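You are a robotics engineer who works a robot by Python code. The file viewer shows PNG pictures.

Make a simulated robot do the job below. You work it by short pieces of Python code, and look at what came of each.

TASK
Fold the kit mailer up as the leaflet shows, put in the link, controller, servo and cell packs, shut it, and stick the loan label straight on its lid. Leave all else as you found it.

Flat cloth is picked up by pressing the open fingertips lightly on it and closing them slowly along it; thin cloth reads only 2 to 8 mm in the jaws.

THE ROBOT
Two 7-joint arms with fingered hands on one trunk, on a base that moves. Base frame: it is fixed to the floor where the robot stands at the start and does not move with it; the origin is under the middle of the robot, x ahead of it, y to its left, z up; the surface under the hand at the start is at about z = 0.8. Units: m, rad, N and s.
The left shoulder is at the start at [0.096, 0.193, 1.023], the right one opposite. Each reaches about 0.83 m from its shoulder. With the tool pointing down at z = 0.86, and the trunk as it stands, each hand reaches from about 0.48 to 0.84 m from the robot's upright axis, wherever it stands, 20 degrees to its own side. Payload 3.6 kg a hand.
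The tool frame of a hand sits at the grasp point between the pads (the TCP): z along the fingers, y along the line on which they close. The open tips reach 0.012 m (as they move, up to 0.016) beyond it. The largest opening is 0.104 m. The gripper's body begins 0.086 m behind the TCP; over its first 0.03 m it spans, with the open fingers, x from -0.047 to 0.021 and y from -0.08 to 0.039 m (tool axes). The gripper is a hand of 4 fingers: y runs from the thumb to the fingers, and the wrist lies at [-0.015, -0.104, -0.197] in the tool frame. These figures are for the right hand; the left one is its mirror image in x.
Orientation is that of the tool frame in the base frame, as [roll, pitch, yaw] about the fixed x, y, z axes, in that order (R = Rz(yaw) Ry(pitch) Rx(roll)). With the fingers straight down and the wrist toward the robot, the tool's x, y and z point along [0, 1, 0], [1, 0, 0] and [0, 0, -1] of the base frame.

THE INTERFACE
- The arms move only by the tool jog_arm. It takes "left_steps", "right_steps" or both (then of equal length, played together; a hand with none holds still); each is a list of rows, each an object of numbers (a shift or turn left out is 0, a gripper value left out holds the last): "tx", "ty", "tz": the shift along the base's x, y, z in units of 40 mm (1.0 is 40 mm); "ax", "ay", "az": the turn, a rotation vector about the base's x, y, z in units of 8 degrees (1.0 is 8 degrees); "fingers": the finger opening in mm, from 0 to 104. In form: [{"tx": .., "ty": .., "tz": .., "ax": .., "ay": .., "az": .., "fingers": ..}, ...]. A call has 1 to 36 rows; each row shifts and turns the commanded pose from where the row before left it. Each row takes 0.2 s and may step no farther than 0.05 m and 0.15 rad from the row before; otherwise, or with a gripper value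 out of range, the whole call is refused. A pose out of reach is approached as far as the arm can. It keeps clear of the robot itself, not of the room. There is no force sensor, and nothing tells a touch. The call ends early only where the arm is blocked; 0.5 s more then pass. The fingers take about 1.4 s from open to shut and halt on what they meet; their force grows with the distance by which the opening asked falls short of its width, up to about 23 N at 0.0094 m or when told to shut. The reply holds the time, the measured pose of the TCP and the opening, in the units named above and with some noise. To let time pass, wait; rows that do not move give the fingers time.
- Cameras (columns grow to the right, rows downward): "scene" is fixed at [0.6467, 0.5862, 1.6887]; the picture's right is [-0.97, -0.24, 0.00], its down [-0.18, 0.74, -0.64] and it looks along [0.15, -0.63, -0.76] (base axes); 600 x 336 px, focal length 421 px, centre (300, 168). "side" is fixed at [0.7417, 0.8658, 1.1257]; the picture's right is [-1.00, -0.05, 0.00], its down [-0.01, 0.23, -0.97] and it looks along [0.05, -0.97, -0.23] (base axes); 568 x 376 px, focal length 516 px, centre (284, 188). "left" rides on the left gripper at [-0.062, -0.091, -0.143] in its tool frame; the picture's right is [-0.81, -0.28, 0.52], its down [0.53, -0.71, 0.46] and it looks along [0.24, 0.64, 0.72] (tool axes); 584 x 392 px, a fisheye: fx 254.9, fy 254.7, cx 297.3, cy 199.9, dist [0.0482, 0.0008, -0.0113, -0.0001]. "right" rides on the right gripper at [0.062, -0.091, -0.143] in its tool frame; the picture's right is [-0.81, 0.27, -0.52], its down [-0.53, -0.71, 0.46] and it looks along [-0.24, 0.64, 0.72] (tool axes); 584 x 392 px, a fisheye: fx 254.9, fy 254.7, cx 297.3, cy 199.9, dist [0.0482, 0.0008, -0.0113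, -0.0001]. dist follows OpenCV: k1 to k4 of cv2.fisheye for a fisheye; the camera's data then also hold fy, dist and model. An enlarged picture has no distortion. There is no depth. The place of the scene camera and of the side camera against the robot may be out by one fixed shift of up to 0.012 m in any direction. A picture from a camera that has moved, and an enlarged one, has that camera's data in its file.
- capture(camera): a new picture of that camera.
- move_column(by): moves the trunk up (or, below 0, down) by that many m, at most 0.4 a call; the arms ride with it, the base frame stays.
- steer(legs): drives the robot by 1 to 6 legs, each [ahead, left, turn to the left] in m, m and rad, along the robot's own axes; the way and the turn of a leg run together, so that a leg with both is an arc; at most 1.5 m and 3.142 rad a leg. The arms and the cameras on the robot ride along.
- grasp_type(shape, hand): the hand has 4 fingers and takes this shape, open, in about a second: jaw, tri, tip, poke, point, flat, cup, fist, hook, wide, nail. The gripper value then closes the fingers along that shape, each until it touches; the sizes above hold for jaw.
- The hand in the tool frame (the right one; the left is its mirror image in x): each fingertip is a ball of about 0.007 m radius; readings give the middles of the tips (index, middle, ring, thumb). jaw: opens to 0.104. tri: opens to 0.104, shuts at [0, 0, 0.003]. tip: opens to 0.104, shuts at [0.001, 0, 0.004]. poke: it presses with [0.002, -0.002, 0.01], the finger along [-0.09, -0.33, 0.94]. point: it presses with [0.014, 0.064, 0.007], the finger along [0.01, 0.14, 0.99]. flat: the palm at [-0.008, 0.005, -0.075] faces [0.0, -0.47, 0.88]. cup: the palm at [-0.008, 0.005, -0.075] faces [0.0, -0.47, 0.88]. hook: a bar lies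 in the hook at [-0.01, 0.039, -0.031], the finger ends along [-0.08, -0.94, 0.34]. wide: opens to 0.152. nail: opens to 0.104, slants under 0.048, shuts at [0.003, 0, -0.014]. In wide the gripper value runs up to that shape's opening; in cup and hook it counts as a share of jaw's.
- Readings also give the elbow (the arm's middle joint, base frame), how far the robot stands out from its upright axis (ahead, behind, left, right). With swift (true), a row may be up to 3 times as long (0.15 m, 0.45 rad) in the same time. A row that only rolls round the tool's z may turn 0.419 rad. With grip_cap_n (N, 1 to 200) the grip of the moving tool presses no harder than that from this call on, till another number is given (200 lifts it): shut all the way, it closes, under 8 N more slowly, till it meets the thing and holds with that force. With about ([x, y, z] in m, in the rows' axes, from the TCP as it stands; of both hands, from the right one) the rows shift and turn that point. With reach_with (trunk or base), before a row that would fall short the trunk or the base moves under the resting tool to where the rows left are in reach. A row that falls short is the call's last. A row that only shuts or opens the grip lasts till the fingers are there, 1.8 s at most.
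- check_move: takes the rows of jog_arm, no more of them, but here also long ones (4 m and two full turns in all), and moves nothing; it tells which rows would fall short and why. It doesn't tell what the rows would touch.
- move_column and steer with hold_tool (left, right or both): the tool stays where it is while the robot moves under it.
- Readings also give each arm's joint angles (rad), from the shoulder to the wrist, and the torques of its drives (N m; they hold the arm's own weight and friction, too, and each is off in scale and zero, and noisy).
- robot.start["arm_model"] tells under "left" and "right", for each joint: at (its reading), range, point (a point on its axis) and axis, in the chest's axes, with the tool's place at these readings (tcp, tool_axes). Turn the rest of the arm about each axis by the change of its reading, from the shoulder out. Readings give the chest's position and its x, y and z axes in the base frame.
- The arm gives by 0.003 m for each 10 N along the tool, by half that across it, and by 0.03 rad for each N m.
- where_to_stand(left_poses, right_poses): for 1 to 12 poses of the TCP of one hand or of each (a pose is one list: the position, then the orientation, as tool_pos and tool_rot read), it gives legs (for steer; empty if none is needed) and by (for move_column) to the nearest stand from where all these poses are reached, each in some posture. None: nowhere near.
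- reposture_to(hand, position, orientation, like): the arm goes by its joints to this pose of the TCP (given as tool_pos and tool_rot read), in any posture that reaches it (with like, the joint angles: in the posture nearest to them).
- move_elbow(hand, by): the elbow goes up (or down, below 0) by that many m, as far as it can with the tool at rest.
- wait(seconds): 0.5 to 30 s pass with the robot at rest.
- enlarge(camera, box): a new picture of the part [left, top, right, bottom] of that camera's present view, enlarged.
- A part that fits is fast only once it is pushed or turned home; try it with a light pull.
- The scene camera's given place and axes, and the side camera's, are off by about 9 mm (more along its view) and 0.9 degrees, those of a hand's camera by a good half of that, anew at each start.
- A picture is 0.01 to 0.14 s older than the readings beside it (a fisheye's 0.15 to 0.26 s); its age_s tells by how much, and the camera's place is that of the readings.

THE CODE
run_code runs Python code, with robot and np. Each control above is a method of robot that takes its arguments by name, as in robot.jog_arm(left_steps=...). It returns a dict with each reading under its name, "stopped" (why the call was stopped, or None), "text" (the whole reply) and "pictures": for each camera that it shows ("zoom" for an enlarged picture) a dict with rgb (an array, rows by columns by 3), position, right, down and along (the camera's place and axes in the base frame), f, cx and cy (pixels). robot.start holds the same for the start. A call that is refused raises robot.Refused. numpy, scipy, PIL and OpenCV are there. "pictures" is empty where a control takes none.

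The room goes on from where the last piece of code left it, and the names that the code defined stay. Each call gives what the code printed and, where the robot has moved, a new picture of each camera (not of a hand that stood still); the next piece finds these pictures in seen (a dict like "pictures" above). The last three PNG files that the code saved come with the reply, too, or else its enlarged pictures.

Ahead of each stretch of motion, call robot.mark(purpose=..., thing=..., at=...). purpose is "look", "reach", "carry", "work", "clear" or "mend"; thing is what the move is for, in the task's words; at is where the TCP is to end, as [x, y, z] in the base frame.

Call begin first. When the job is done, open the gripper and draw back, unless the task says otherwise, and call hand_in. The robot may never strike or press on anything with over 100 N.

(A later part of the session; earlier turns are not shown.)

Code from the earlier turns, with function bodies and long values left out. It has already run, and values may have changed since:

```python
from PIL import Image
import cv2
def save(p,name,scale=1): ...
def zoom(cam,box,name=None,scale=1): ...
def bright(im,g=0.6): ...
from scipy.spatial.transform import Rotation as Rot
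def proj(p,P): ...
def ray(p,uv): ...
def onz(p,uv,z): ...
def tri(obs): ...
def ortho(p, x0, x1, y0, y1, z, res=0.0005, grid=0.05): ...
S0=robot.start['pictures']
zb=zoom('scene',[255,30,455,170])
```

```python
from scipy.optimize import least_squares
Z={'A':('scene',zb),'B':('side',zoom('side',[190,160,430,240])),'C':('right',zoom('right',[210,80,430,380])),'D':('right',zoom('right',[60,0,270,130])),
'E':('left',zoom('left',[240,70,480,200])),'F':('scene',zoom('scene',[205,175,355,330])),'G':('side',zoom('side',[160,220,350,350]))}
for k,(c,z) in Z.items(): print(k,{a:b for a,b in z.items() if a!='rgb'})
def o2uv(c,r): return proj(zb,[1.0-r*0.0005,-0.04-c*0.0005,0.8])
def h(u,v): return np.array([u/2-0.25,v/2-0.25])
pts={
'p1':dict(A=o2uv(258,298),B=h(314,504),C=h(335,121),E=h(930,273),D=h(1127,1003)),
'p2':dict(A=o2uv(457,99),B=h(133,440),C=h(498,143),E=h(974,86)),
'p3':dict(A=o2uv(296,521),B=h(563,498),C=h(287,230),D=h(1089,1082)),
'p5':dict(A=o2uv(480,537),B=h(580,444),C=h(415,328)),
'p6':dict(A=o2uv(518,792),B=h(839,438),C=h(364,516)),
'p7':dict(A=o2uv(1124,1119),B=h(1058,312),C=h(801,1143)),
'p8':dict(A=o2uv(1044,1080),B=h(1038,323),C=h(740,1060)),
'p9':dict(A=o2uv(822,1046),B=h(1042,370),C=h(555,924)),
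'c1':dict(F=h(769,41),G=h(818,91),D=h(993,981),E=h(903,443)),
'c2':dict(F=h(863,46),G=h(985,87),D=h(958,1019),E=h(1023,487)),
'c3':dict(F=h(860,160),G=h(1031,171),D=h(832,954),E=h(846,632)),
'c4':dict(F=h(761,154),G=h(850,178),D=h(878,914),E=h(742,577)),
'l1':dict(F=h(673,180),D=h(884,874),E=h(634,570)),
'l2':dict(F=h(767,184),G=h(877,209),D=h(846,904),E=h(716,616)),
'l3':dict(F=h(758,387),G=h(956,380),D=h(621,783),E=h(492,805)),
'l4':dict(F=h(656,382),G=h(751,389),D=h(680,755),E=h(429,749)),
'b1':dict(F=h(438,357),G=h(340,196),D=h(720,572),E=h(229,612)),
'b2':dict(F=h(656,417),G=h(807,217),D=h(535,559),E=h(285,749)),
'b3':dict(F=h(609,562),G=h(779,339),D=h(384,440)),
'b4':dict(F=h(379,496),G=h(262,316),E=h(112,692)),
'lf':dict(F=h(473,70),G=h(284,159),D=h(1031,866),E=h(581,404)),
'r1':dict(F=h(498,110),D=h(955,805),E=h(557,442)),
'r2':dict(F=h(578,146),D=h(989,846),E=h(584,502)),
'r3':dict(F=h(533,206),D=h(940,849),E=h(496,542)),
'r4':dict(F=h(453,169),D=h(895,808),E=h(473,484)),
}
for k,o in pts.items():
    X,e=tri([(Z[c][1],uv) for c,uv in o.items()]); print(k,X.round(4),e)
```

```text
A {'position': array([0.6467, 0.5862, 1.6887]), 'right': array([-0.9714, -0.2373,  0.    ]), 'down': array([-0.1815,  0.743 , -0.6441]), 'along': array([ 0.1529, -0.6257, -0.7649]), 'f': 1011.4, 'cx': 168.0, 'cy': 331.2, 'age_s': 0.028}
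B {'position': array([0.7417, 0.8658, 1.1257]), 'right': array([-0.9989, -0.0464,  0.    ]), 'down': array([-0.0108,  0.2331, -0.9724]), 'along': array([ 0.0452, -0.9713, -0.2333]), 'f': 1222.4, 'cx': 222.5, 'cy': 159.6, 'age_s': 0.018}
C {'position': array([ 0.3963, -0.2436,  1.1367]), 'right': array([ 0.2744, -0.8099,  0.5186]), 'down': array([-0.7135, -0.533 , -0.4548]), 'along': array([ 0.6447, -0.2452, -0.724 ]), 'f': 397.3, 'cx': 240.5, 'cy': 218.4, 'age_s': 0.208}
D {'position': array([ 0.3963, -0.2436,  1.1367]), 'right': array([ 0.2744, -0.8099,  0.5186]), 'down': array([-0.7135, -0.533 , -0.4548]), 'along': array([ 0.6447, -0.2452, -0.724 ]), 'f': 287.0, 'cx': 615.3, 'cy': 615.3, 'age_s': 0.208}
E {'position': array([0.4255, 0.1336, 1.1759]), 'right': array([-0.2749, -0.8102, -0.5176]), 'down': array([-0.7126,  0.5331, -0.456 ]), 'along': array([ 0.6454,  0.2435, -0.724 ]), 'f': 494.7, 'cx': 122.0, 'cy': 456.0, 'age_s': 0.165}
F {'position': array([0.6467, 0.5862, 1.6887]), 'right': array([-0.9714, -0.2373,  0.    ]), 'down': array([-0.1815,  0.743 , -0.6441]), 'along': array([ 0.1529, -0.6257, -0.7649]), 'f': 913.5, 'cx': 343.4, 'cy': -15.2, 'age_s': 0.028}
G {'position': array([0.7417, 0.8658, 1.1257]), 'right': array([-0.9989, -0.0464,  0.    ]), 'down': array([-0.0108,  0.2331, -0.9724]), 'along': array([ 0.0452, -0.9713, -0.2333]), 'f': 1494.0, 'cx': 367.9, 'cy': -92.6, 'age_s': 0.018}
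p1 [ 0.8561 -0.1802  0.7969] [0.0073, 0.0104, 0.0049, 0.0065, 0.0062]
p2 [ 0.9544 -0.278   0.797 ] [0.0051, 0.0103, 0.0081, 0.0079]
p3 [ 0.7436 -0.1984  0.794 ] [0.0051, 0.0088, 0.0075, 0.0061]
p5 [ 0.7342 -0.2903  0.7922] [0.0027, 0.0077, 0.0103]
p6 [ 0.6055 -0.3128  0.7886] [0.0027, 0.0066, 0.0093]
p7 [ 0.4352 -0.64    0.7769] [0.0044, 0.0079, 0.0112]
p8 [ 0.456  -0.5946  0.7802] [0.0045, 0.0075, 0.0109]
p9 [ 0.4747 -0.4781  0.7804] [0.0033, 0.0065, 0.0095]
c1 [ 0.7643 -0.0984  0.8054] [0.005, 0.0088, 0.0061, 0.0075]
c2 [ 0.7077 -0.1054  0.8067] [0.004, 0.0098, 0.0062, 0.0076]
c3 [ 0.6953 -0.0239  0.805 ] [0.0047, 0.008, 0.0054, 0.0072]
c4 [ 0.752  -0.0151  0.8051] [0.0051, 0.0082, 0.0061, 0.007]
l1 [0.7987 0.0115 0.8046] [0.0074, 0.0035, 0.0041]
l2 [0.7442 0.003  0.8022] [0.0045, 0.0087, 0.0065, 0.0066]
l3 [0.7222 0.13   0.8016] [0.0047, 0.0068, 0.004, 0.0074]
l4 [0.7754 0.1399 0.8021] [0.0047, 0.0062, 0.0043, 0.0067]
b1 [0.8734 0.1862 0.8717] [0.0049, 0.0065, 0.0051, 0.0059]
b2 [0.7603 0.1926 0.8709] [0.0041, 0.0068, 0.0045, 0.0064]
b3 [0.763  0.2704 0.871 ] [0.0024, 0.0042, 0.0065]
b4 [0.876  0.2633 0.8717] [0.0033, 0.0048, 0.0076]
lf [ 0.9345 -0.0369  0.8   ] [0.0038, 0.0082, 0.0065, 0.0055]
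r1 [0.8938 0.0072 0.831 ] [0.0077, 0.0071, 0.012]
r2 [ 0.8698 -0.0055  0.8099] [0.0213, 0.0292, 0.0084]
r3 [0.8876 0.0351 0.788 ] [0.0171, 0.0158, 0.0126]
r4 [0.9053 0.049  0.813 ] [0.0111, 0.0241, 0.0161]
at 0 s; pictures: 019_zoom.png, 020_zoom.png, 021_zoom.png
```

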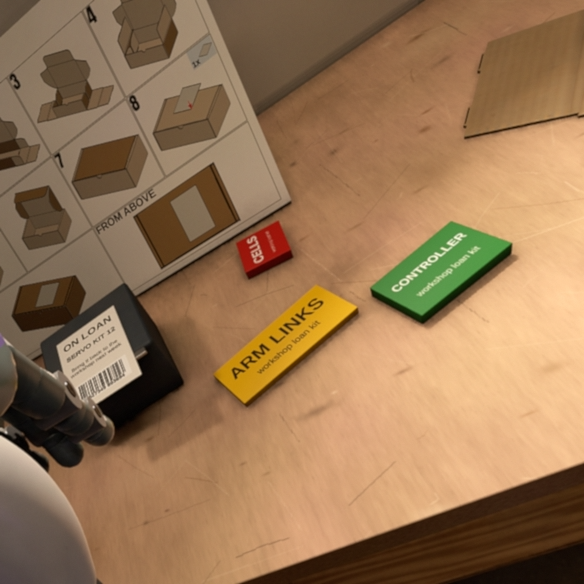

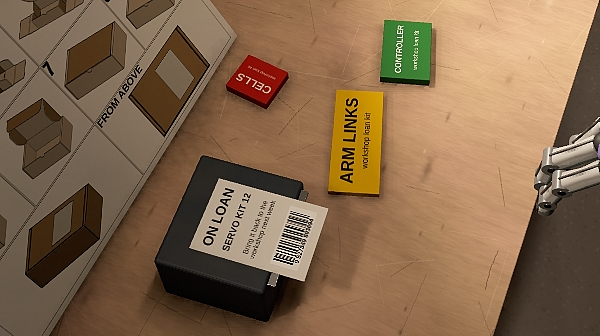

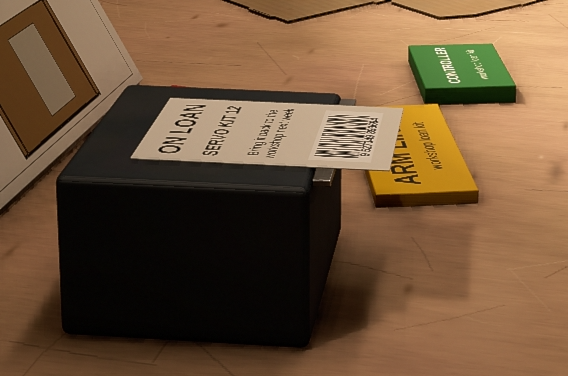

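```python
st=robot.start
def Rm(rpy): return Rot.from_euler('xyz',rpy).as_matrix()
def tips(s,hand):
    return np.array(s[hand+'_tool_pos'])+np.array(s[hand+'_fingertips'])@Rm(s[hand+'_tool_rot']).T
def mark_im(p,P,scale=2,col=(0,255,0),r=0.007,im=None):
    if im is None: im=np.array(Image.fromarray(p['rgb']).resize((p['rgb'].shape[1]*scale,p['rgb'].shape[0]*scale),Image.LANCZOS))
    for i,X in enumerate(P):
        uv=(proj(p,X)+0.5)*scale-0.5; d=np.linalg.norm(X-np.array(p['position']))
        cv2.circle(im,(int(round(uv[0])),int(round(uv[1]))),max(2,int(p['f']*r/d*scale)),col,1)
    return im
Z['H']=('scene',zoom('scene',[375,220,495,290]));Z['I']=('scene',zoom('scene',[400,55,500,115]));Z['J']=('side',zoom('side',[385,75,560,175]))
T0=np.vstack([tips(st,'left'),tips(st,'right')])
for k,n in zip('HIJ','abc'):
    save(mark_im(Z[k][1],T0),n+'.png'); print(k,((proj(Z[k][1],T0)+.5)*2-.5).round())
```

```text
H [[  206.   279.]
 [  192.   362.]
 [  178.   431.]
 [  865.   444.]
 [  467. -1210.]
 [  469. -1250.]
 [  474. -1305.]
 [  925. -1162.]]
I [[ -28. 2173.]
 [ -45. 2270.]
 [ -60. 2351.]
 [ 741. 2365.]
 [ 277.  437.]
 [ 280.  390.]
 [ 285.  326.]
 [ 811.  493.]]
J [[339. 474.]
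 [355. 492.]
 [371. 484.]
 [947. 479.]
 [ 72. 388.]
 [ 63. 385.]
 [ 53. 366.]
 [412. 383.]]
at 0 s; pictures: a.png, b.png, c.png
```

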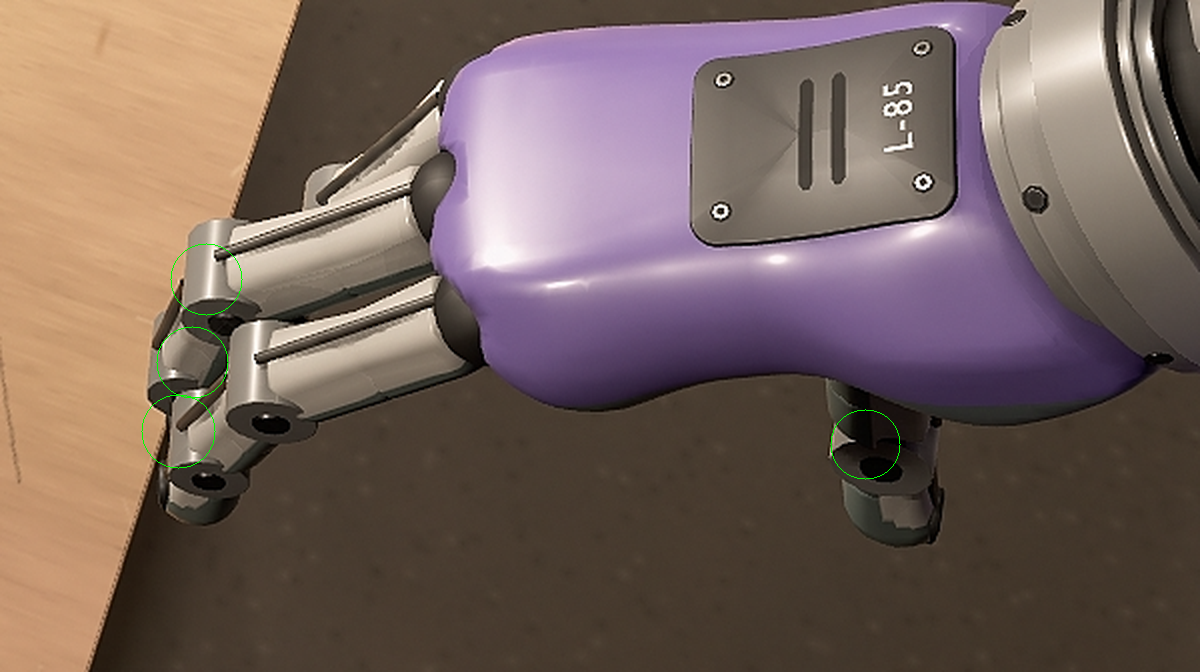

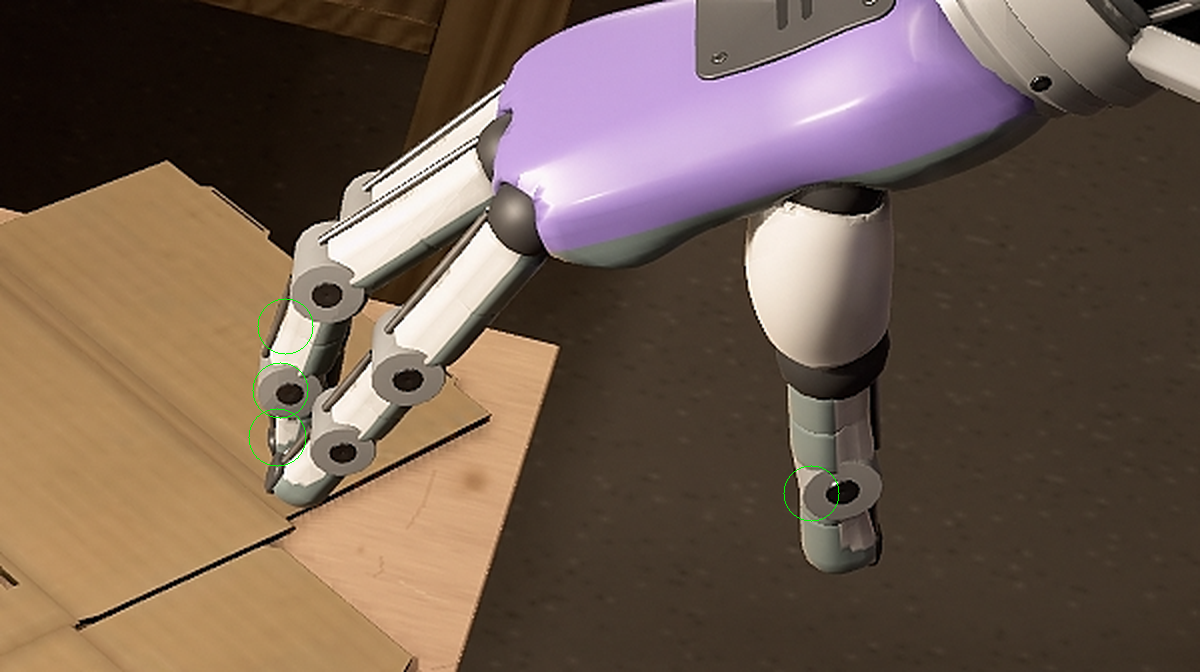

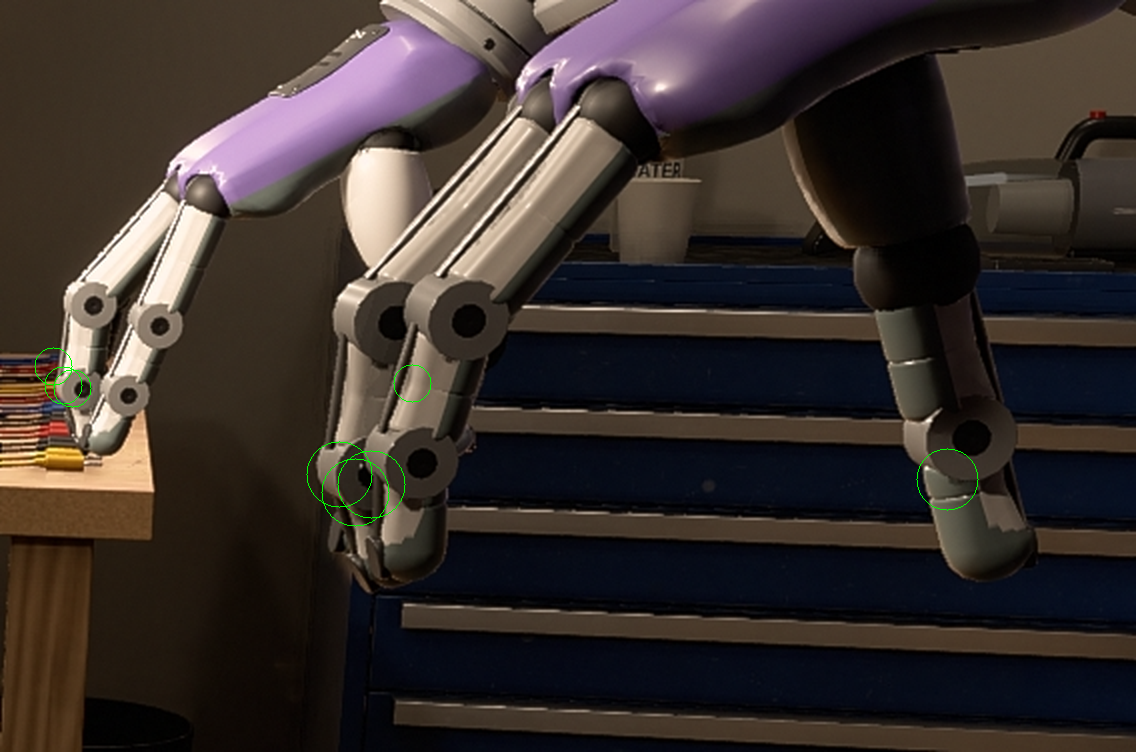

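```python
for k in ['r1','r2','r3','r4']: pts.pop(k,None)
anch=[('H',T0[2],h(198,489)),('H',T0[3],h(889,500)),('I',T0[4],h(303,480)),('I',T0[7],h(834,541)),('J',T0[3],h(981,539)),('J',T0[2],h(408,549)),('J',T0[4],h(103,433)),
('C',T0[4],h(531,408)),('C',T0[5],h(583,438)),('C',T0[6],h(638,466)),('C',T0[7],h(393,922)),('E',T0[0],h(198,860)),('E',T0[1],h(133,900))]
for k,X,uv in anch: print(k,(proj(Z[k][1],X)-uv).round(1))
CN=['scene','side','left','right']
def corr(p,c):
    # c: shift (3) and rotation (3), both in the camera's own axes
    A=np.array([p['right'],p['down'],p['along']]).T
    q=dict(p); q['position']=np.array(p['position'])+A@c[:3]
    A2=A@Rot.from_rotvec(c[3:6]).as_matrix()
    q['right'],q['down'],q['along']=A2[:,0],A2[:,1],A2[:,2]
    return q
names=list(pts)
X0=np.array([tri([(Z[c][1],uv) for c,uv in pts[k].items()])[0] for k in names])
def res(v):
    C={n:v[6*i:6*i+6] for i,n in enumerate(CN)}; X=v[25:].reshape(-1,3); zt=v[24]; r=[]
    Q={k:corr(Z[k][1],C[Z[k][0]]) for k in Z}
    for i,k in enumerate(names):
        for c,uv in pts[k].items(): r+=list((proj(Q[c],X[i])-uv)/0.8)
        if k[0]=='p' and k!='p7': r.append((X[i,2]-zt-0.002)/0.001)
        if k=='p7': r.append((X[i,2]-zt)/0.001)
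    for g in 'clb':
        ii=[i for i,k in enumerate(names) if k[0]==g and k!='lf']
        r+=list((X[ii,2]-X[ii,2].mean())/0.0005)
    for k,P,uv in anch:
        d=np.linalg.norm(P-Q[k]['position']); r+=list((proj(Q[k],P)-uv)*d/Q[k]['f']/0.0012)
    for n in CN:
        s=(0.010,0.010) if n in('scene','side') else (0.003,0.006)
        r+=list(C[n][:3]/s[0])+list(C[n][3:]/s[1])
    return np.array(r)
sol=least_squares(res,np.r_[np.zeros(24),0.8,X0.ravel()],loss='soft_l1')
CAL={n:sol.x[6*i:6*i+6] for i,n in enumerate(CN)}
print(CAL,sol.x[24],np.sqrt(np.mean(sol.fun**2)))
cov=np.linalg.inv(sol.jac.T@sol.jac); print(np.sqrt(cov[24,24]))
PX={k:sol.x[25:].reshape(-1,3)[i] for i,k in enumerate(names)}
for k in names: print(k,PX[k].round(4),tri([(corr(Z[c][1],CAL[Z[c][0]]),uv) for c,uv in pts[k].items()])[1])
```

```text
H [ -9.9 -28.8]
H [-12.  -28.2]
I [-12.8 -21.7]
I [-11.6 -24.1]
J [-17.2 -30.2]
J [-18.5 -32.6]
J [-15.5 -22.4]
C [-8.1 -3.6]
C [-9.2 -0.9]
C [-6.8 -2.8]
C [ -2.8 -27.1]
E [1.1 4.7]
E [4.1 5.4]
{'scene': array([-0.0033476 , -0.00861354,  0.00194198,  0.00023062, -0.00071908,
       -0.00391243]), 'side': array([-0.00176844, -0.00391193, -0.00190278,  0.00767718, -0.00706505,
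       -0.01078043]), 'left': array([0.00055514, 0.00191848, 0.00106797, 0.00092423, 0.00120984,
       0.00118353]), 'right': array([-0.00222019, -0.000873  ,  0.00722635,  0.00376842, -0.00288507,
       -0.00073145])} 0.7980957450737207 0.5544823723218538
0.0013353414694092477
p1 [ 0.8581 -0.1806  0.8001] [0.0009, 0.0006, 0.0008, 0.0005, 0.0009]
p2 [ 0.9584 -0.2789  0.8001] [0.0002, 0.0003, 0.0005, 0.0007]
p3 [ 0.7463 -0.1991  0.8001] [0.0001, 0.0005, 0.0005, 0.0009]
p5 [ 0.7388 -0.2901  0.8004] [0.0007, 0.0006, 0.0003]
p6 [ 0.6104 -0.3112  0.8002] [0.0001, 0.0003, 0.0002]
p7 [ 0.4465 -0.6186  0.7982] [0.0004, 0.0004, 0.0003]
p8 [ 0.4659 -0.5769  0.8002] [0.0005, 0.0003, 0.0002]
p9 [ 0.483  -0.4658  0.7995] [0.0002, 0.0001, 0.0001]
c1 [ 0.7667 -0.1009  0.8096] [0.0004, 0.0002, 0.0002, 0.0004]
c2 [ 0.7102 -0.1086  0.8101] [0.001, 0.001, 0.001, 0.0007]
c3 [ 0.6975 -0.027   0.8096] [0.0004, 0.0003, 0.0003, 0.0006]
c4 [ 0.7542 -0.018   0.8092] [0.0003, 0.0002, 0.0006, 0.0004]
l1 [0.7999 0.009  0.8053] [0.0002, 0.0002, 0.0001]
l2 [ 7.460e-01 -1.000e-04  8.056e-01] [0.0003, 0.0007, 0.0012, 0.0007]
l3 [0.7236 0.1258 0.8053] [0.0002, 0.0002, 0.0004, 0.0006]
l4 [0.7772 0.1361 0.8054] [0.0002, 0.0005, 0.0005, 0.0004]
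b1 [0.8761 0.1834 0.8737] [0.0002, 0.0004, 0.0007, 0.0008]
b2 [0.7621 0.1885 0.8736] [0.0006, 0.0003, 0.0003, 0.0002]
b3 [0.7656 0.2637 0.8739] [0.0002, 0.0001, 0.0002]
b4 [0.8794 0.2595 0.8739] [0.0002, 0.0004, 0.0005]
lf [ 0.9374 -0.0384  0.8026] [0.0012, 0.0001, 0.0001, 0.0012]
at 0 s; pictures: none, as the robot has not moved
```

```python
def cz(cam,box,name=None,scale=2):
    z=corr(zoom(cam,box),CAL[cam]); 
    if name: save(z,name,scale)
    return z
def cs(cam): return corr(seen[cam],CAL[cam])
def ortho2(ps,O,U,V,u0,u1,v0,v1,res=0.0005,grid=0.02,g=0.75):
    # plane O+u*U+v*V; image right=u, up=v
    us=np.arange(u0,u1,res); vs=np.arange(v1,v0,-res)
    Vv,Uu=np.meshgrid(vs,us,indexing='ij'); P=O+Uu[...,None]*U+Vv[...,None]*V
    im=np.zeros(Uu.shape+(3,),np.uint8)
    for p in ps:
        uv=proj(p,P).astype(np.float32); H,W=p['rgb'].shape[:2]
        ok=(uv[...,0]>1)&(uv[...,0]<W-2)&(uv[...,1]>1)&(uv[...,1]<H-2)&((P-p['position'])@p['along']>0)
        t=cv2.remap(p['rgb'],uv[...,0],uv[...,1],cv2.INTER_CUBIC); im[ok]=t[ok]
    im=bright(im,g).copy()
    if grid:
        ov=im.copy()
        for v in np.arange(np.ceil(v0/grid)*grid,v1,grid):
            r=int(round((v1-v)/res)); cv2.line(ov,(0,r),(im.shape[1],r),(0,255,255),1)
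            for q in (im,ov): cv2.putText(q,'%d'%round(v*1000),(2,r-2),0,0.4,(255,255,255),1)
        for u in np.arange(np.ceil(u0/grid)*grid,u1,grid):
            c=int(round((u-u0)/res)); cv2.line(ov,(c,0),(c,im.shape[0]),(0,255,255),1)
            for q in (im,ov): cv2.putText(q,'%d'%round(u*1000),(c+2,12),0,0.4,(255,255,255),1)
        im=cv2.addWeighted(im,0.85,ov,0.15,0)
    return im
def tiles(cam,l,t,r,b,w=100):
    hh=w*336/600 if cam=='scene' else (w*376/568 if cam=='side' else w)
    out=[]
    for y in np.arange(t,b-2,hh-4):
        for x in np.arange(l,r-2,w-4):
            out.append(cz(cam,[x,y,min(x+w,599),min(y+hh,335)]))
    return out
TB=tiles('scene',258,36,450,170)
zbc=corr(zb,CAL['scene'])
cor=[onz(zbc,o2uv(*q),0.8) for q in [(480,537),(700,316),(1028,643),(809,864)]]
print(np.array(cor))
Ob=np.mean(cor,0); U=(cor[3]+cor[2]-cor[0]-cor[1]); U/=np.linalg.norm(U); V=np.cross([0,0,1],U)
print(Ob,U,V,np.degrees(np.arctan2(V[1],V[0])))
save(ortho2(TB,Ob,U,V,-0.31,0.31,-0.18,0.42,0.0005),'a.png')
```

```text
[[ 0.73844128 -0.29146422  0.8       ]
 [ 0.8498492  -0.40147312  0.8       ]
 [ 0.68614045 -0.56736713  0.8       ]
 [ 0.57465598 -0.45783523  0.8       ]]
[ 0.71227173 -0.42953493  0.8       ] [-7.01975060e-01 -7.12201527e-01 -2.37973450e-16] [ 0.71220153 -0.70197506  0.        ] -44.585678876360966
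at 0 s; pictures: a.png
```

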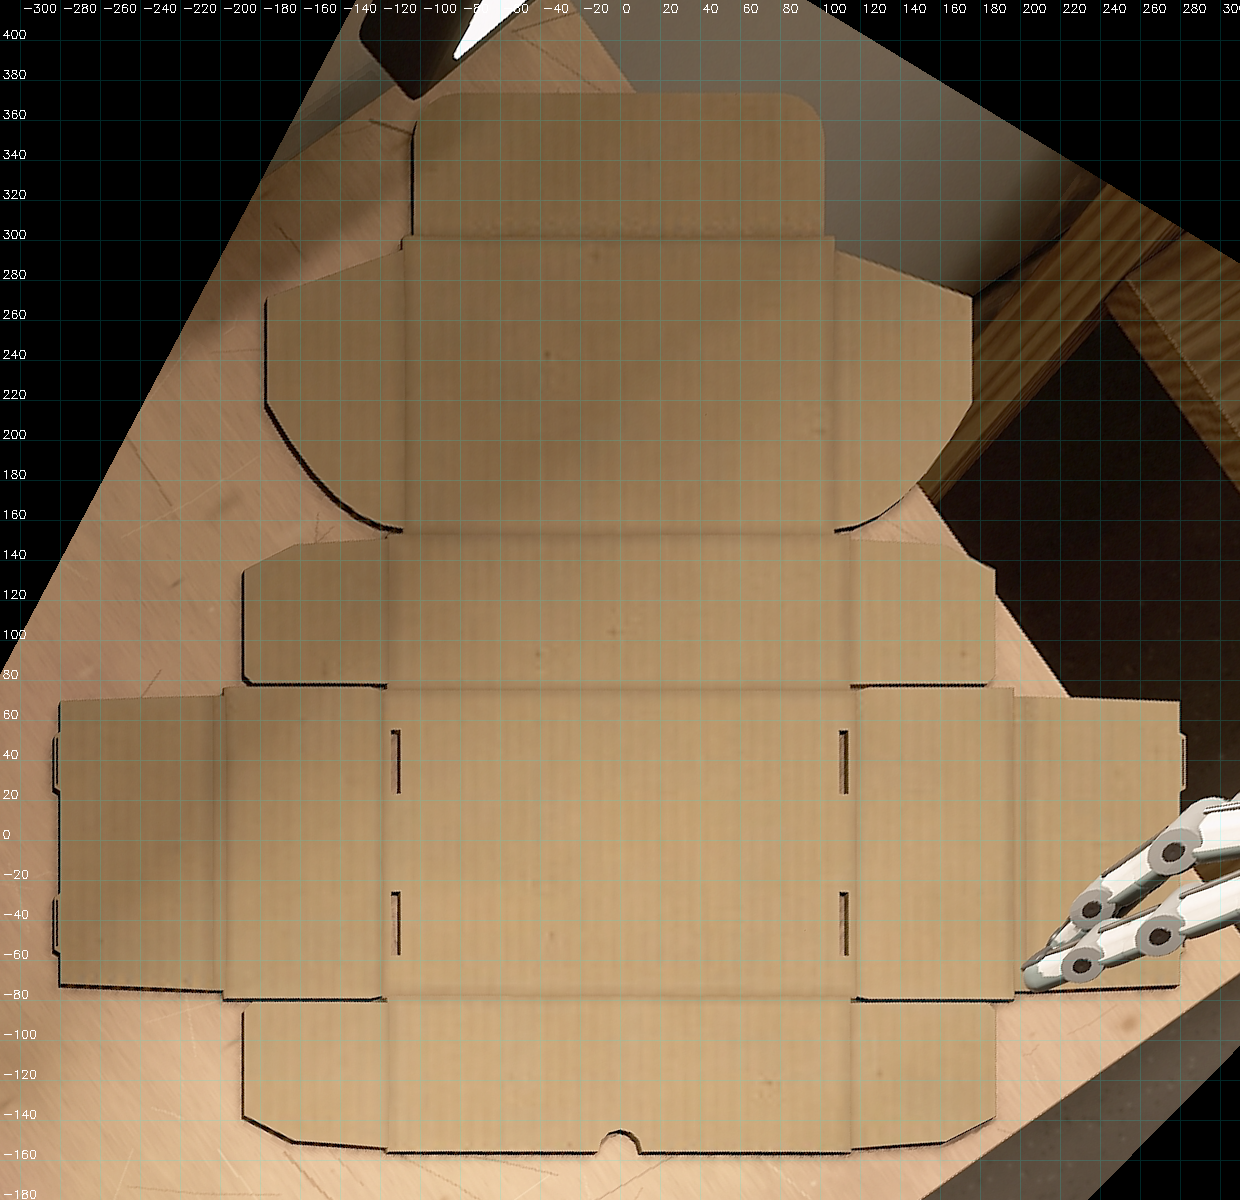

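```python
za=cz('side',[200,170,295,233],'a.png'); zb2=cz('side',[150,80,260,160],'b.png'); zc=cz('scene',[230,0,330,70],'c.png')
print(za['f'],zb2['f'],zc['f'])
```

```text
3082.8 2427.7 2022.8
at 0 s; pictures: a.png, b.png, c.png
```

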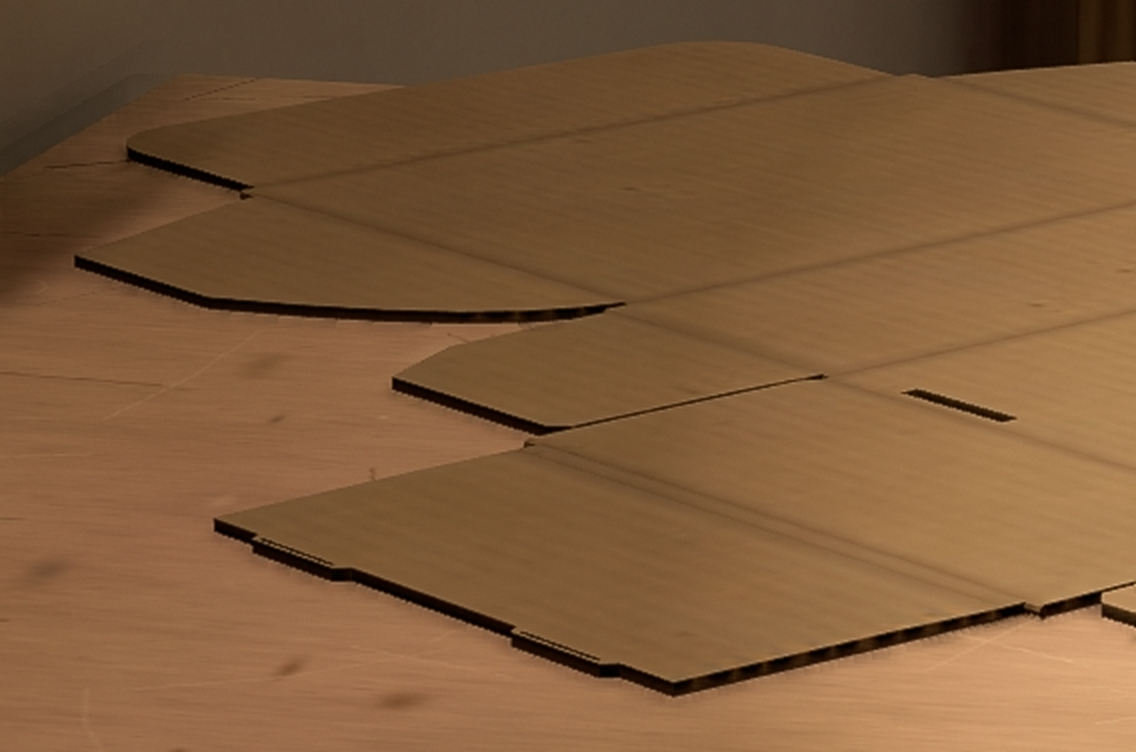

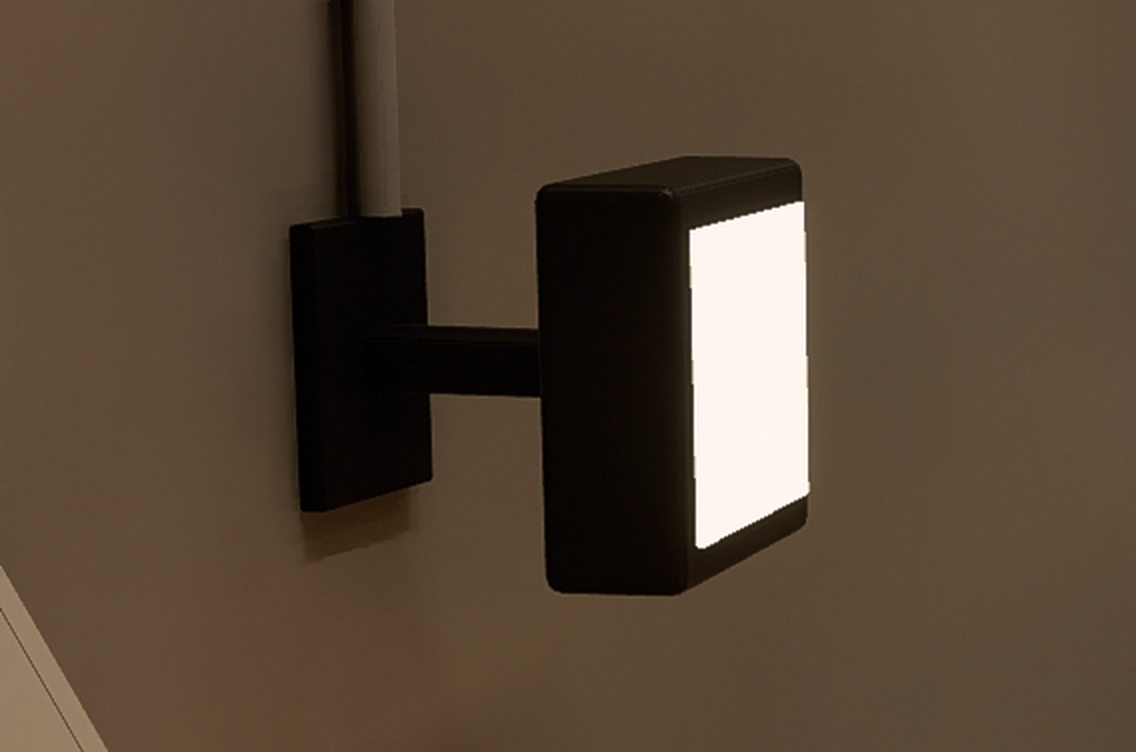

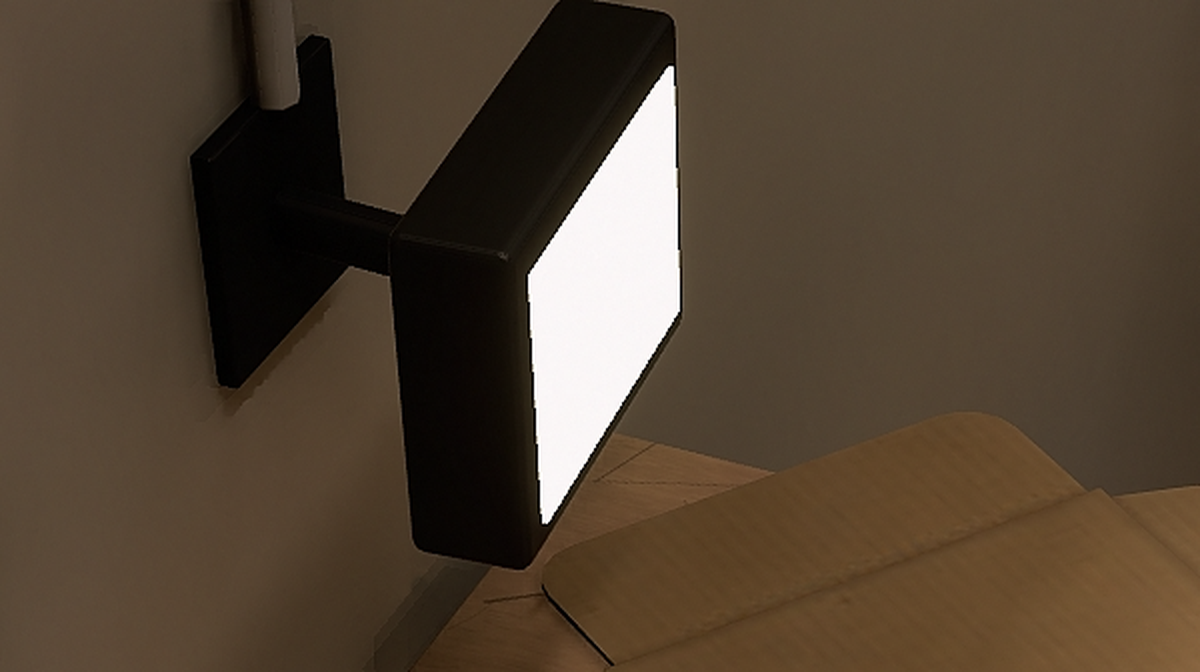

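```python
for a,b in [((696,547),(542,524)),((809,494),(680,311)),((690,229),(528,273)),((803,202),(672,66))]:
    print('lamp',tri([(zb2,h(*a)),(zc,h(*b))]))
ZT=0.798
sc0=corr(S0['scene'],CAL['scene'])
Hc=corr(Z['F'][1],CAL['scene'])
e1=onz(Hc,h(990,671),ZT); e2=onz(Hc,h(1198,2),ZT); Pc=PX['p7'].copy(); e3=onz(zc,h(617,433),ZT); e4=onz(zc,h(775,470),ZT)
print(e1,e2,Pc,e3,e4)
Ut=(Pc-e1);Ut[2]=0;Ut/=np.linalg.norm(Ut);Vt=np.cross([0,0,1],Ut); print(Ut,Vt,np.degrees(np.arctan2(Vt[1],Vt[0])))
def tab(P): P=np.array(P); return np.array([(P-Pc)@Ut,(P-Pc)@Vt,P[2]-ZT]).round(4)
for k in ['c1','c2','c3','c4','l2','l3','b2','b3','lf']: print(k,tab(PX[k]))
print(tab(e2),tab(e3),tab(e4),'blank',tab(Ob),'robot',tab([0,0,0]))
# arm model
AM=st['arm_model']
def fk_chest(hand,q,links=False):
    m=AM[hand]; R=np.eye(3); t=np.zeros(3); P=[];A=[]
    for i in range(7):
        p=np.array(m['point'][i]); a=np.array(m['axis'][i]); a=a/np.linalg.norm(a)
        P.append(R@p+t); A.append(R@a)
        th=q[i]-m['at'][i]; K=np.array([[0,-a[2],a[1]],[a[2],0,-a[0]],[-a[1],a[0],0]])
        Ri=np.eye(3)+np.sin(th)*K+(1-np.cos(th))*K@K
        t=R@(p-Ri@p)+t; R=R@Ri
    pos=R@np.array(m['tcp'])+t; Rt=R@np.array(m['tool_axes']).T
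    return (pos,Rt,np.array(P),np.array(A)) if links else (pos,Rt)
def chest(s): return np.array(s['chest position']),np.array(s['chest axes']).T
for hd in ('left','right'):
    c,Rc=chest(st); p,R,P,A=fk_chest(hd,st[hd+'_joint angles'],True); print(c+Rc@p,(Rc@R).round(3)); print((c+P@Rc.T).round(3))
    Rt=Rm(st[hd+'_tool_rot']); print('in tool',((c+P@Rc.T-st[hd+'_tool_pos'])@Rt).round(3)[3:], (A@Rc.T@Rt).round(2)[4:])
print(st['text'])
```

```text
lamp (array([ 0.98102594, -0.43182586,  0.95501316]), [0.0003, 0.0003])
lamp (array([ 0.97011929, -0.55673808,  0.95453914]), [0.0001, 0.0001])
lamp (array([ 0.98146141, -0.43336197,  1.0401865 ]), [0.0001, 0.0001])
lamp (array([ 0.97084132, -0.55689103,  1.03991957]), [0.0001, 0.0001])
[0.58260912 0.24242951 0.798     ] [ 0.51231302 -0.205264    0.798     ] [ 0.44646554 -0.61860932  0.79821418] [ 1.03925892 -0.7106593   0.798     ] [ 0.97458335 -0.70179725  0.798     ]
[-0.15617532 -0.98772935  0.        ] [ 0.98772935 -0.15617532  0.        ] -8.984967192912276
c1 [-0.5614  0.2355  0.0116]
c2 [-0.545   0.1808  0.0121]
c3 [-0.6236  0.1555  0.0116]
c4 [-0.6413  0.2101  0.0112]
l2 [-0.6577  0.1993  0.0076]
l3 [-0.7786  0.1575  0.0073]
b2 [-0.8465  0.1857  0.0756]
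b3 [-0.9213  0.1774  0.0759]
lf [-0.6497  0.3943  0.0046]
[-0.4186  0.0005  0.    ] [-0.0017  0.5999  0.    ] [-3.000e-04  5.346e-01  0.000e+00] blank [-0.2283  0.233   0.002 ] robot [-0.5413 -0.5376 -0.798 ]
[0.5161334  0.19454132 1.0340032 ] [[ 0.002  1.    -0.   ]
 [ 1.    -0.002  0.002]
 [ 0.002 -0.    -1.   ]]
[[0.096 0.124 1.024]
 [0.096 0.192 1.024]
 [0.162 0.258 1.019]
 [0.331 0.4   1.029]
 [0.374 0.348 1.098]
 [0.412 0.209 1.231]
 [0.445 0.209 1.187]]
in tool [[ 0.205 -0.185  0.003]
 [ 0.153 -0.142 -0.066]
 [ 0.015 -0.104 -0.199]
 [ 0.015 -0.071 -0.155]] [[ 0.71 -0.19  0.68]
 [-0.62 -0.63  0.47]
 [-0.   -0.6  -0.8 ]]
[ 0.48728518 -0.30610664  0.99368277] [[ 0.002  1.    -0.001]
 [ 1.    -0.002 -0.001]
 [-0.001 -0.001 -1.   ]]
[[ 0.096 -0.125  1.024]
 [ 0.096 -0.193  1.024]
 [ 0.097 -0.274  1.071]
 [ 0.128 -0.458  1.188]
 [ 0.219 -0.428  1.2  ]
 [ 0.383 -0.321  1.191]
 [ 0.416 -0.321  1.147]]
in tool [[-0.152 -0.359 -0.195]
 [-0.122 -0.268 -0.207]
 [-0.015 -0.104 -0.198]
 [-0.015 -0.071 -0.154]] [[ 0.55  0.84  0.04]
 [-0.76  0.52 -0.39]
 [-0.    0.6   0.8 ]]
time: 0.0
left_tool_pos: [0.5158, 0.1946, 1.0325]
left_tool_rot: [3.14, 0.002, 1.572]
left_grip_width: 0.1035
left_shape: jaw
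left_fingertips: [[-0.0059, 0.0578, 0.0031], [0.0111, 0.0586, 0.0042], [0.0277, 0.06, 0.0001], [0.0, -0.0592, 0.0022]]
left_joint angles: [2.14, 0.787, -0.716, 1.981, 1.208, -2.011, 0.895]
left_joint torques: [12.87, 0.2, 5.73, -0.69, -0.54, 0.52, 0.18]
left_elbow: [0.3313, 0.3978, 1.0265]
right_tool_pos: [0.4873, -0.3056, 0.9928]
right_tool_rot: [3.141, 0.0, 1.571]
right_grip_width: 0.1036
right_shape: jaw
right_fingertips: [[0.0069, 0.058, 0.0035], [-0.0109, 0.0583, 0.0043], [-0.0286, 0.0591, -0.0003], [0.0001, -0.0591, 0.0019]]
right_joint angles: [0.616, 2.1, 0.297, 2.075, 1.754, -1.004, 0.707]
right_joint torques: [7.76, 10.68, 7.76, -3.7, -0.33, 0.31, 0.06]
right_elbow: [0.1288, -0.458, 1.1884]
trunk travel left (down, up): [-0.25, 0.286]
robot x, y, heading: [0.0007, 0.001, -0.003]
stands out: [0.592, 0.292, 0.478, 0.536]
chest position: [0.0801, -0.0005, 1.0355]
chest axes: [[0.8012, 0.0, -0.5984], [0.0, 1.0, 0.0], [0.5984, 0.0, 0.8012]]
at 0 s; pictures: none, as the robot has not moved
```

```python
sd0=corr(S0['side'],CAL['side'])
print('other table leg',onz(sc0,(362,60),0),onz(sd0,(408,148),0.76),'cabinet foot',onz(sd0,(432,240),0.0))
ROBOT=dict(st)
CMD={hd:[np.array(st[hd+'_tool_pos']),Rm(st[hd+'_tool_rot']),104.0] for hd in('left','right')}
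def pose(hd,s=None):
    s=s or ROBOT; return np.array(s[hd+'_tool_pos']),Rm(s[hd+'_tool_rot'])
def upd(r,sync=()):
    global ROBOT
    ROBOT.update({k:v for k,v in r.items()})
    for hd in sync:
        p,R=pose(hd); CMD[hd][0]=p; CMD[hd][1]=R
    if r.get('stopped'): print('STOPPED',r['stopped'])
    return r
def rv(R): return Rot.from_matrix(R).as_rotvec()
def rmat(v): return Rot.from_rotvec(np.asarray(v,float)).as_matrix()
def rot(axis,deg): a=np.asarray(axis,float); return rmat(a/np.linalg.norm(a)*np.radians(deg))
def rpy(R): return Rot.from_matrix(R).as_euler('xyz')
UP=np.array([0,0,1.])
def ik(hd,p,R,q0,c,Rc,iters=150,elbow_up=0.0):
    m=AM[hd]; lo,hi=np.array(m['range']).T; q=np.array(q0,float)
    pt=Rc.T@(p-c); Rt=Rc.T@R
    for it in range(iters):
        pp,RR,P,A=fk_chest(hd,q,True)
        e=np.r_[pt-pp,0.3*rv(Rt@RR.T)]
        if np.linalg.norm(e)<2e-4 and it>15: break
        J=np.vstack([np.cross(A,pp-P).T,0.3*A.T])
        Ji=J.T@np.linalg.inv(J@J.T+1e-4*np.eye(6))
        g=-((q-(lo+hi)/2)/((hi-lo)/2))**3*0.1
        dq=Ji@e+(np.eye(7)-Ji@J)@g*(it<iters*0.7)
        dq*=min(1,0.3/(np.abs(dq).max()+1e-9)); q=np.clip(q+dq,lo,hi)
    return q,np.linalg.norm(e),c+Rc@P[3]
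print(robot.where_to_stand(left_poses=[[0.70,-0.40,0.81,3.14,0,0.6]],right_poses=[[0.60,-0.50,0.81,3.14,0,1.57]]))
```

```text
other table leg [ 0.81653615 -1.82486854  0.        ] [ 0.28022189 -1.63669849  0.76      ] cabinet foot [-0.08573446 -2.52949589  0.        ]
{'stopped': None, 'text': 'legs: [[0.225, -0.15, 0.0]]\nby: 0.0', 'legs': [[0.225, -0.15, 0.0]], 'by': 0.0, 'pictures': {}}
at 0 s; pictures: scene, side
```

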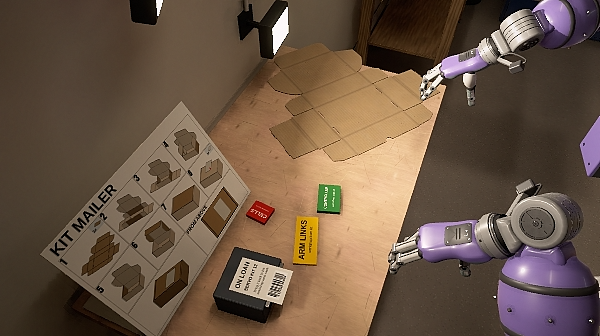

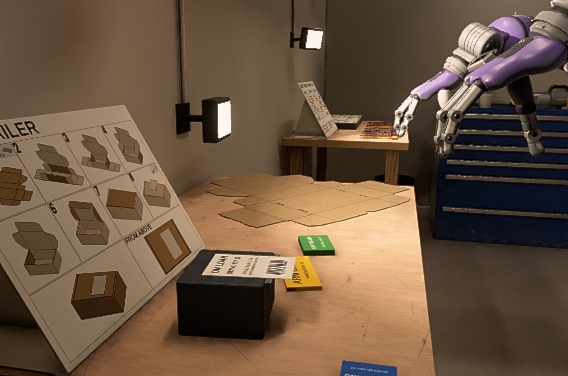

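```python
TH=0.0025
def frame(O,V):
    V=np.array([V[0],V[1],0.]);V/=np.linalg.norm(V); return dict(O=np.array(O,float),M=np.array([np.cross(V,UP),V,UP]).T)
def W(F,u,v=None,w=None):
    a=np.array(u,float) if v is None else np.array([u,v,w],float)
    return F['O']+a@F['M'].T/1000
def inv(F,P): return (np.array(P)-F['O'])@F['M']*1000
R0=np.array([[-1,0,0],[0,1,0],[0,0,-1.]]).T
def ori(F,yaw=0,tilt=0,roll=0): return F['M']@rot([0,0,1],yaw)@rot([1,0,0],tilt)@rot([0,1,0],roll)@R0
FT=frame([Pc[0],Pc[1],ZT],Vt)
B0=frame([*(Ob-0.0007*V)[:2],ZT+TH],V)
B1=frame(W(FT,-145,92,2.5),Vt)
def at(P,R,off): return P-R@np.array(off)/1000
THUMB=[0,-59,2]
def test(D,dz,dx=0,du=0):
    F=B1; c=W(F,du,-D*1000+80+dx*1000,0); c[2]=1.0355+dz
    Rc=rot([0,0,1],np.degrees(np.arctan2(Vt[1],Vt[0])))@chest(st)[1]
    L=[('right','slide0',W(B0,40,0,10),ori(B0,35)),('right','slide1',W(F,40,0,10),ori(F,35)),
     ('right','fw0',at(W(F,70,-152,-12),ori(F,20,50),THUMB),ori(F,20,50)),('right','fw1',at(W(F,70,-88,60),ori(F,20,20),THUMB),ori(F,20,20)),
     ('right','bw0',at(W(F,180,130,-12),ori(F,70,55),THUMB),ori(F,70,55)),('right','sw0',at(W(F,275,0,-12),ori(F,90,50),THUMB),ori(F,90,50)),
     ('right','swp',W(F,114,0,30),ori(F,90,0)),('left','hold',W(F,-80,0,8),ori(F,-80,20)),('left','sw0',W(F,-290,0,8),ori(F,-90,20)),('right','lid',W(F,0,130,290),ori(F,20,40))]
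    for hd,n,p,R in L:
        q,e,el=ik(hd,p,R,st['right_joint angles'],c,Rc); print(hd[0],n,round(e,4),q.round(2),inv(F,el).round())
for D,dz in [(0.58,0),(0.58,0.12)]:
    print(D,dz); test(D,dz)
```

```text
0.58 0
r slide0 0.2625 [-0.96  2.57  1.56  1.36  0.94 -1.32  1.26] [ 338. -206.  215.]
r slide1 0.0 [-0.56  2.57  1.03  1.82  1.32 -0.66  0.81] [ 342. -222.  309.]
r fw0 0.0345 [-0.96  2.32  0.86  2.51 -0.63 -1.53  1.91] [ 406. -256.  196.]
r fw1 0.0001 [-0.34  2.44  0.94  2.28  0.62 -0.91  1.71] [ 376. -263.  349.]
r bw0 0.1202 [-1.15  2.57  1.97  0.38  2.86 -1.34 -1.79] [ 340. -212.  173.]
r sw0 0.0732 [-1.15  2.31  1.79  0.76  2.86 -1.64 -1.79] [ 404. -257.  178.]
r swp 0.0001 [-0.71  2.46  1.22  1.38  2.37 -1.05 -1.13] [ 368. -229.  270.]
l hold 0.0001 [-0.94  2.32  1.37  1.51  2.51 -0.75 -1.22] [-402. -251.  215.]
l sw0 0.0001 [-0.9   2.26  1.22  0.88  2.8  -1.47 -1.79] [-417. -265.  219.]
r lid 0.0397 [-0.5   2.57  1.45  1.59  0.79 -0.78  1.2 ] [ 338. -230.  335.]
0.58 0.12
r slide0 0.2919 [-1.15  2.57  1.52  1.3   0.73 -1.21  1.33] [ 338. -214.  280.]
r slide1 0.0039 [-0.92  2.57  1.12  1.72  0.95 -0.63  0.92] [ 341. -208.  332.]
r fw0 0.0002 [-1.15  2.54  0.64  2.24 -0.84 -1.65  2.17] [ 355. -229.  261.]
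r fw1 0.0001 [-0.73  2.47  0.92  2.2   0.2  -0.99  1.85] [ 369. -227.  378.]
r bw0 0.2012 [-1.15  2.57  0.75  0.03  1.07  1.54  1.13] [ 346. -223.  262.]
r sw0 0.1794 [-1.15  2.57  1.81  0.1   2.86 -1.95 -2.07] [ 339. -212.  289.]
r swp 0.0001 [-0.95  2.5   1.21  1.3   2.31 -0.9  -1.26] [ 358. -218.  327.]
l hold 0.0002 [-1.15  2.42  1.31  1.33  2.67 -0.67 -1.56] [-379. -240.  280.]
l sw0 0.0241 [-1.15  2.43  1.24  0.55  2.86 -1.5  -2.03] [-375. -238.  278.]
r lid 0.0186 [-0.7   2.57  1.35  1.71  0.39 -0.77  1.5 ] [ 339. -213.  401.]
at 0 s; pictures: none, as the robot has not moved
```

```python
def ik(hd,p,R,q0,c,Rc,wq=0.003,wm=0.0):
    m=AM[hd]; lo,hi=np.array(m['range']).T; q0=np.clip(np.array(q0,float),lo+1e-3,hi-1e-3)
    pt=Rc.T@(p-c); Rt=Rc.T@R; mid=(lo+hi)/2; hw=(hi-lo)/2
    def f(q):
        pp,RR=fk_chest(hd,q); return np.r_[pp-pt,0.3*rv(RR@Rt.T),wq*(q-q0),wm*((q-mid)/hw)**3]
    def jac(q):
        pp,RR,P,A=fk_chest(hd,q,True); return np.vstack([np.cross(A,pp-P).T,0.3*A.T,wq*np.eye(7),np.diag(wm*3*((q-mid)/hw)**2/hw)])
    s=least_squares(f,q0,jac,bounds=(lo,hi),max_nfev=60)
    P=fk_chest(hd,s.x,True)[2]
    return s.x,np.linalg.norm(s.fun[:6]),c+Rc@P[3]
rng=np.random.default_rng(0)
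def iks(hd,p,R,c,Rc,n=12):
    lo,hi=np.array(AM[hd]['range']).T; out=[]
    for i in range(n):
        q,e,el=ik(hd,p,R,rng.uniform(lo,hi),c,Rc,0.0002,0.004)
        if e<0.003 and not any(np.abs(q-o[0]).max()<0.3 for o in out): out.append((q,e,el))
    return out
def test(D,dz,dx=0,du=0):
    F=B1; c=W(F,du,-D*1000+80+dx*1000,0); c[2]=1.0355+dz
    Rc=rot([0,0,1],np.degrees(np.arctan2(Vt[1],Vt[0])))@chest(st)[1]
    L=[('right','slide0',W(B0,40,0,10),ori(B0,35)),('right','slide1',W(F,40,0,10),ori(F,35)),
     ('right','fw0',at(W(F,70,-152,-12),ori(F,20,50),THUMB),ori(F,20,50)),('right','fw1',at(W(F,70,-88,60),ori(F,20,20),THUMB),ori(F,20,20)),
     ('right','bw0',at(W(F,180,130,-12),ori(F,60,55),THUMB),ori(F,60,55)),('right','sw0',at(W(F,275,0,-12),ori(F,70,50),THUMB),ori(F,70,50)),
     ('right','swp',W(F,114,0,30),ori(F,90,0)),('left','hold',W(F,-80,0,8),ori(F,-80,20)),('left','sw0',W(F,-290,0,8),ori(F,-90,20)),('right','lid',W(F,0,130,290),ori(F,20,40))]
    for hd,n,p,R in L:
        print(hd[0],n)
        for q,e,el in iks(hd,p,R,c,Rc): print('    ',round(e,4),q.round(2),inv(F,el).round())
import time; t=time.time(); test(0.58,0.08); print(time.time()-t)
```

```text
r slide0
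     0.0 [ 1.93  0.04 -1.38  0.99  0.69 -1.2   1.05] [ 177. -182.  220.]
     0.0 [ 2.12  0.04 -1.76  0.99 -2.16  1.04 -1.94] [ 177. -173.  268.]
r slide1
     0.0 [ 1.72  0.61 -1.23  1.77  0.89 -1.11  0.51] [ 350. -240.  184.]
     0.0 [ 2.08  0.65 -1.7   1.77 -2.14  0.86 -2.42] [ 357. -220.  263.]
     0.0001 [-0.85  2.54  1.16  1.77  1.05 -0.69  0.87] [ 346. -211.  313.]
r fw0
     0.0001 [ 0.58  0.73 -0.77  2.37 -0.82 -0.71  1.23] [ 386. -479.   56.]
     0.0002 [-1.14  2.42  0.76  2.37  2.32  1.56 -1.11] [ 384. -247.  230.]
     0.0002 [ 0.16 -0.19 -0.09  2.37 -2.47  0.56  2.31] [ 131. -600.   18.]
     0.0002 [-1.14  2.42  0.76  2.37 -0.82 -1.56  2.04] [ 384. -247.  230.]
     0.0001 [ 0.95  0.9  -1.2   2.37  2.23  0.96 -1.62] [ 421. -408.  102.]
r fw1
     0.0001 [ 1.64  0.78 -1.19  2.24  0.38 -1.23  1.06] [ 393. -276.  182.]
     0.0001 [ 1.87  0.82 -1.45  2.24 -2.75  1.17 -1.9 ] [ 401. -263.  228.]
     0.0002 [-0.74  2.39  1.09  2.24 -2.78  1.02 -1.48] [ 387. -240.  335.]
     0.0001 [-0.73  2.4   1.07  2.24  0.35 -1.01  1.68] [ 386. -240.  339.]
     0.0001 [ 1.2   0.51 -0.67  2.24  0.31 -1.4   0.6 ] [ 330. -316.   77.]
r bw0
     0.0016 [ 1.71  0.37 -0.93  0.27 -0.39  1.24  1.2 ] [ 284. -213.  174.]
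     0.0016 [ 1.66  0.23  0.29  0.27  1.52 -1.37 -1.85] [ 272. -212.  169.]
r sw0
     0.0 [ 1.44  0.92 -0.97  1.01 -0.3   1.21  1.3 ] [ 426. -323.  169.]
     0.0002 [-0.96  2.31  0.63  1.01  0.79  1.34  0.77] [ 412. -262.  273.]
     0.0 [ 1.19  0.56 -0.01  1.01  2.   -1.5  -1.52] [ 359. -322.   92.]
     0.0001 [-0.92  2.35  0.51  1.01 -2.26 -1.38 -2.4 ] [ 404. -254.  279.]
     0.0001 [2.18 0.22 2.5  1.01 2.03 1.99 0.67] [ 278. -184.  269.]
r swp
     0.0001 [-0.9   2.47  1.26  1.35  2.28 -0.96 -1.19] [ 366. -223.  303.]
     0.0 [ 1.79  0.65 -1.11  1.35  1.74 -1.31 -1.01] [ 360. -237.  207.]
     0.0 [ 1.96  0.69 -1.4   1.35 -1.21  1.17  2.09] [ 369. -232.  243.]
     0.0001 [-0.79  2.5   1.08  1.35 -0.69  0.89  1.87] [ 358. -219.  326.]
l hold
     0.0001 [-1.08  2.37  1.34  1.41  2.6  -0.68 -1.43] [-389. -244.  259.]
     0.0 [ 1.76  0.77 -1.33  1.41 -0.97  0.84  1.95] [-389. -261.  203.]
     0.0001 [ 2.44  0.57 -2.5   1.41 -2.76 -0.65 -2.05] [-347. -214.  341.]
     0.0 [ 1.42  0.61 -0.72  1.41  1.72 -1.15 -1.04] [-355. -280.  129.]
l sw0
     0.0001 [ 1.87  0.81 -1.41  0.72 -0.67  1.52  1.32] [-398. -260.  228.]
     0.0003 [-0.94  2.41  0.79  0.72  0.06  1.44  1.06] [-386. -239.  279.]
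     0.0001 [2.16 0.2  2.21 0.71 1.75 1.9  0.7 ] [-278. -184.  269.]
     0.0001 [ 1.67  0.74 -0.82  0.72  2.03 -1.66 -1.72] [-387. -264.  193.]
     0.0002 [-1.15  2.33  1.41  0.72  2.71 -1.48 -1.9 ] [-399. -255.  246.]
r lid
     0.0 [ 1.92  0.42 -0.92  1.68  0.44 -1.05  0.75] [ 297. -197.  234.]
     0.0001 [ 2.24  0.55 -1.39  1.68 -2.62  0.89 -2.02] [ 330. -203.  317.]
5.988265514373779
at 0 s; pictures: none, as the robot has not moved
```

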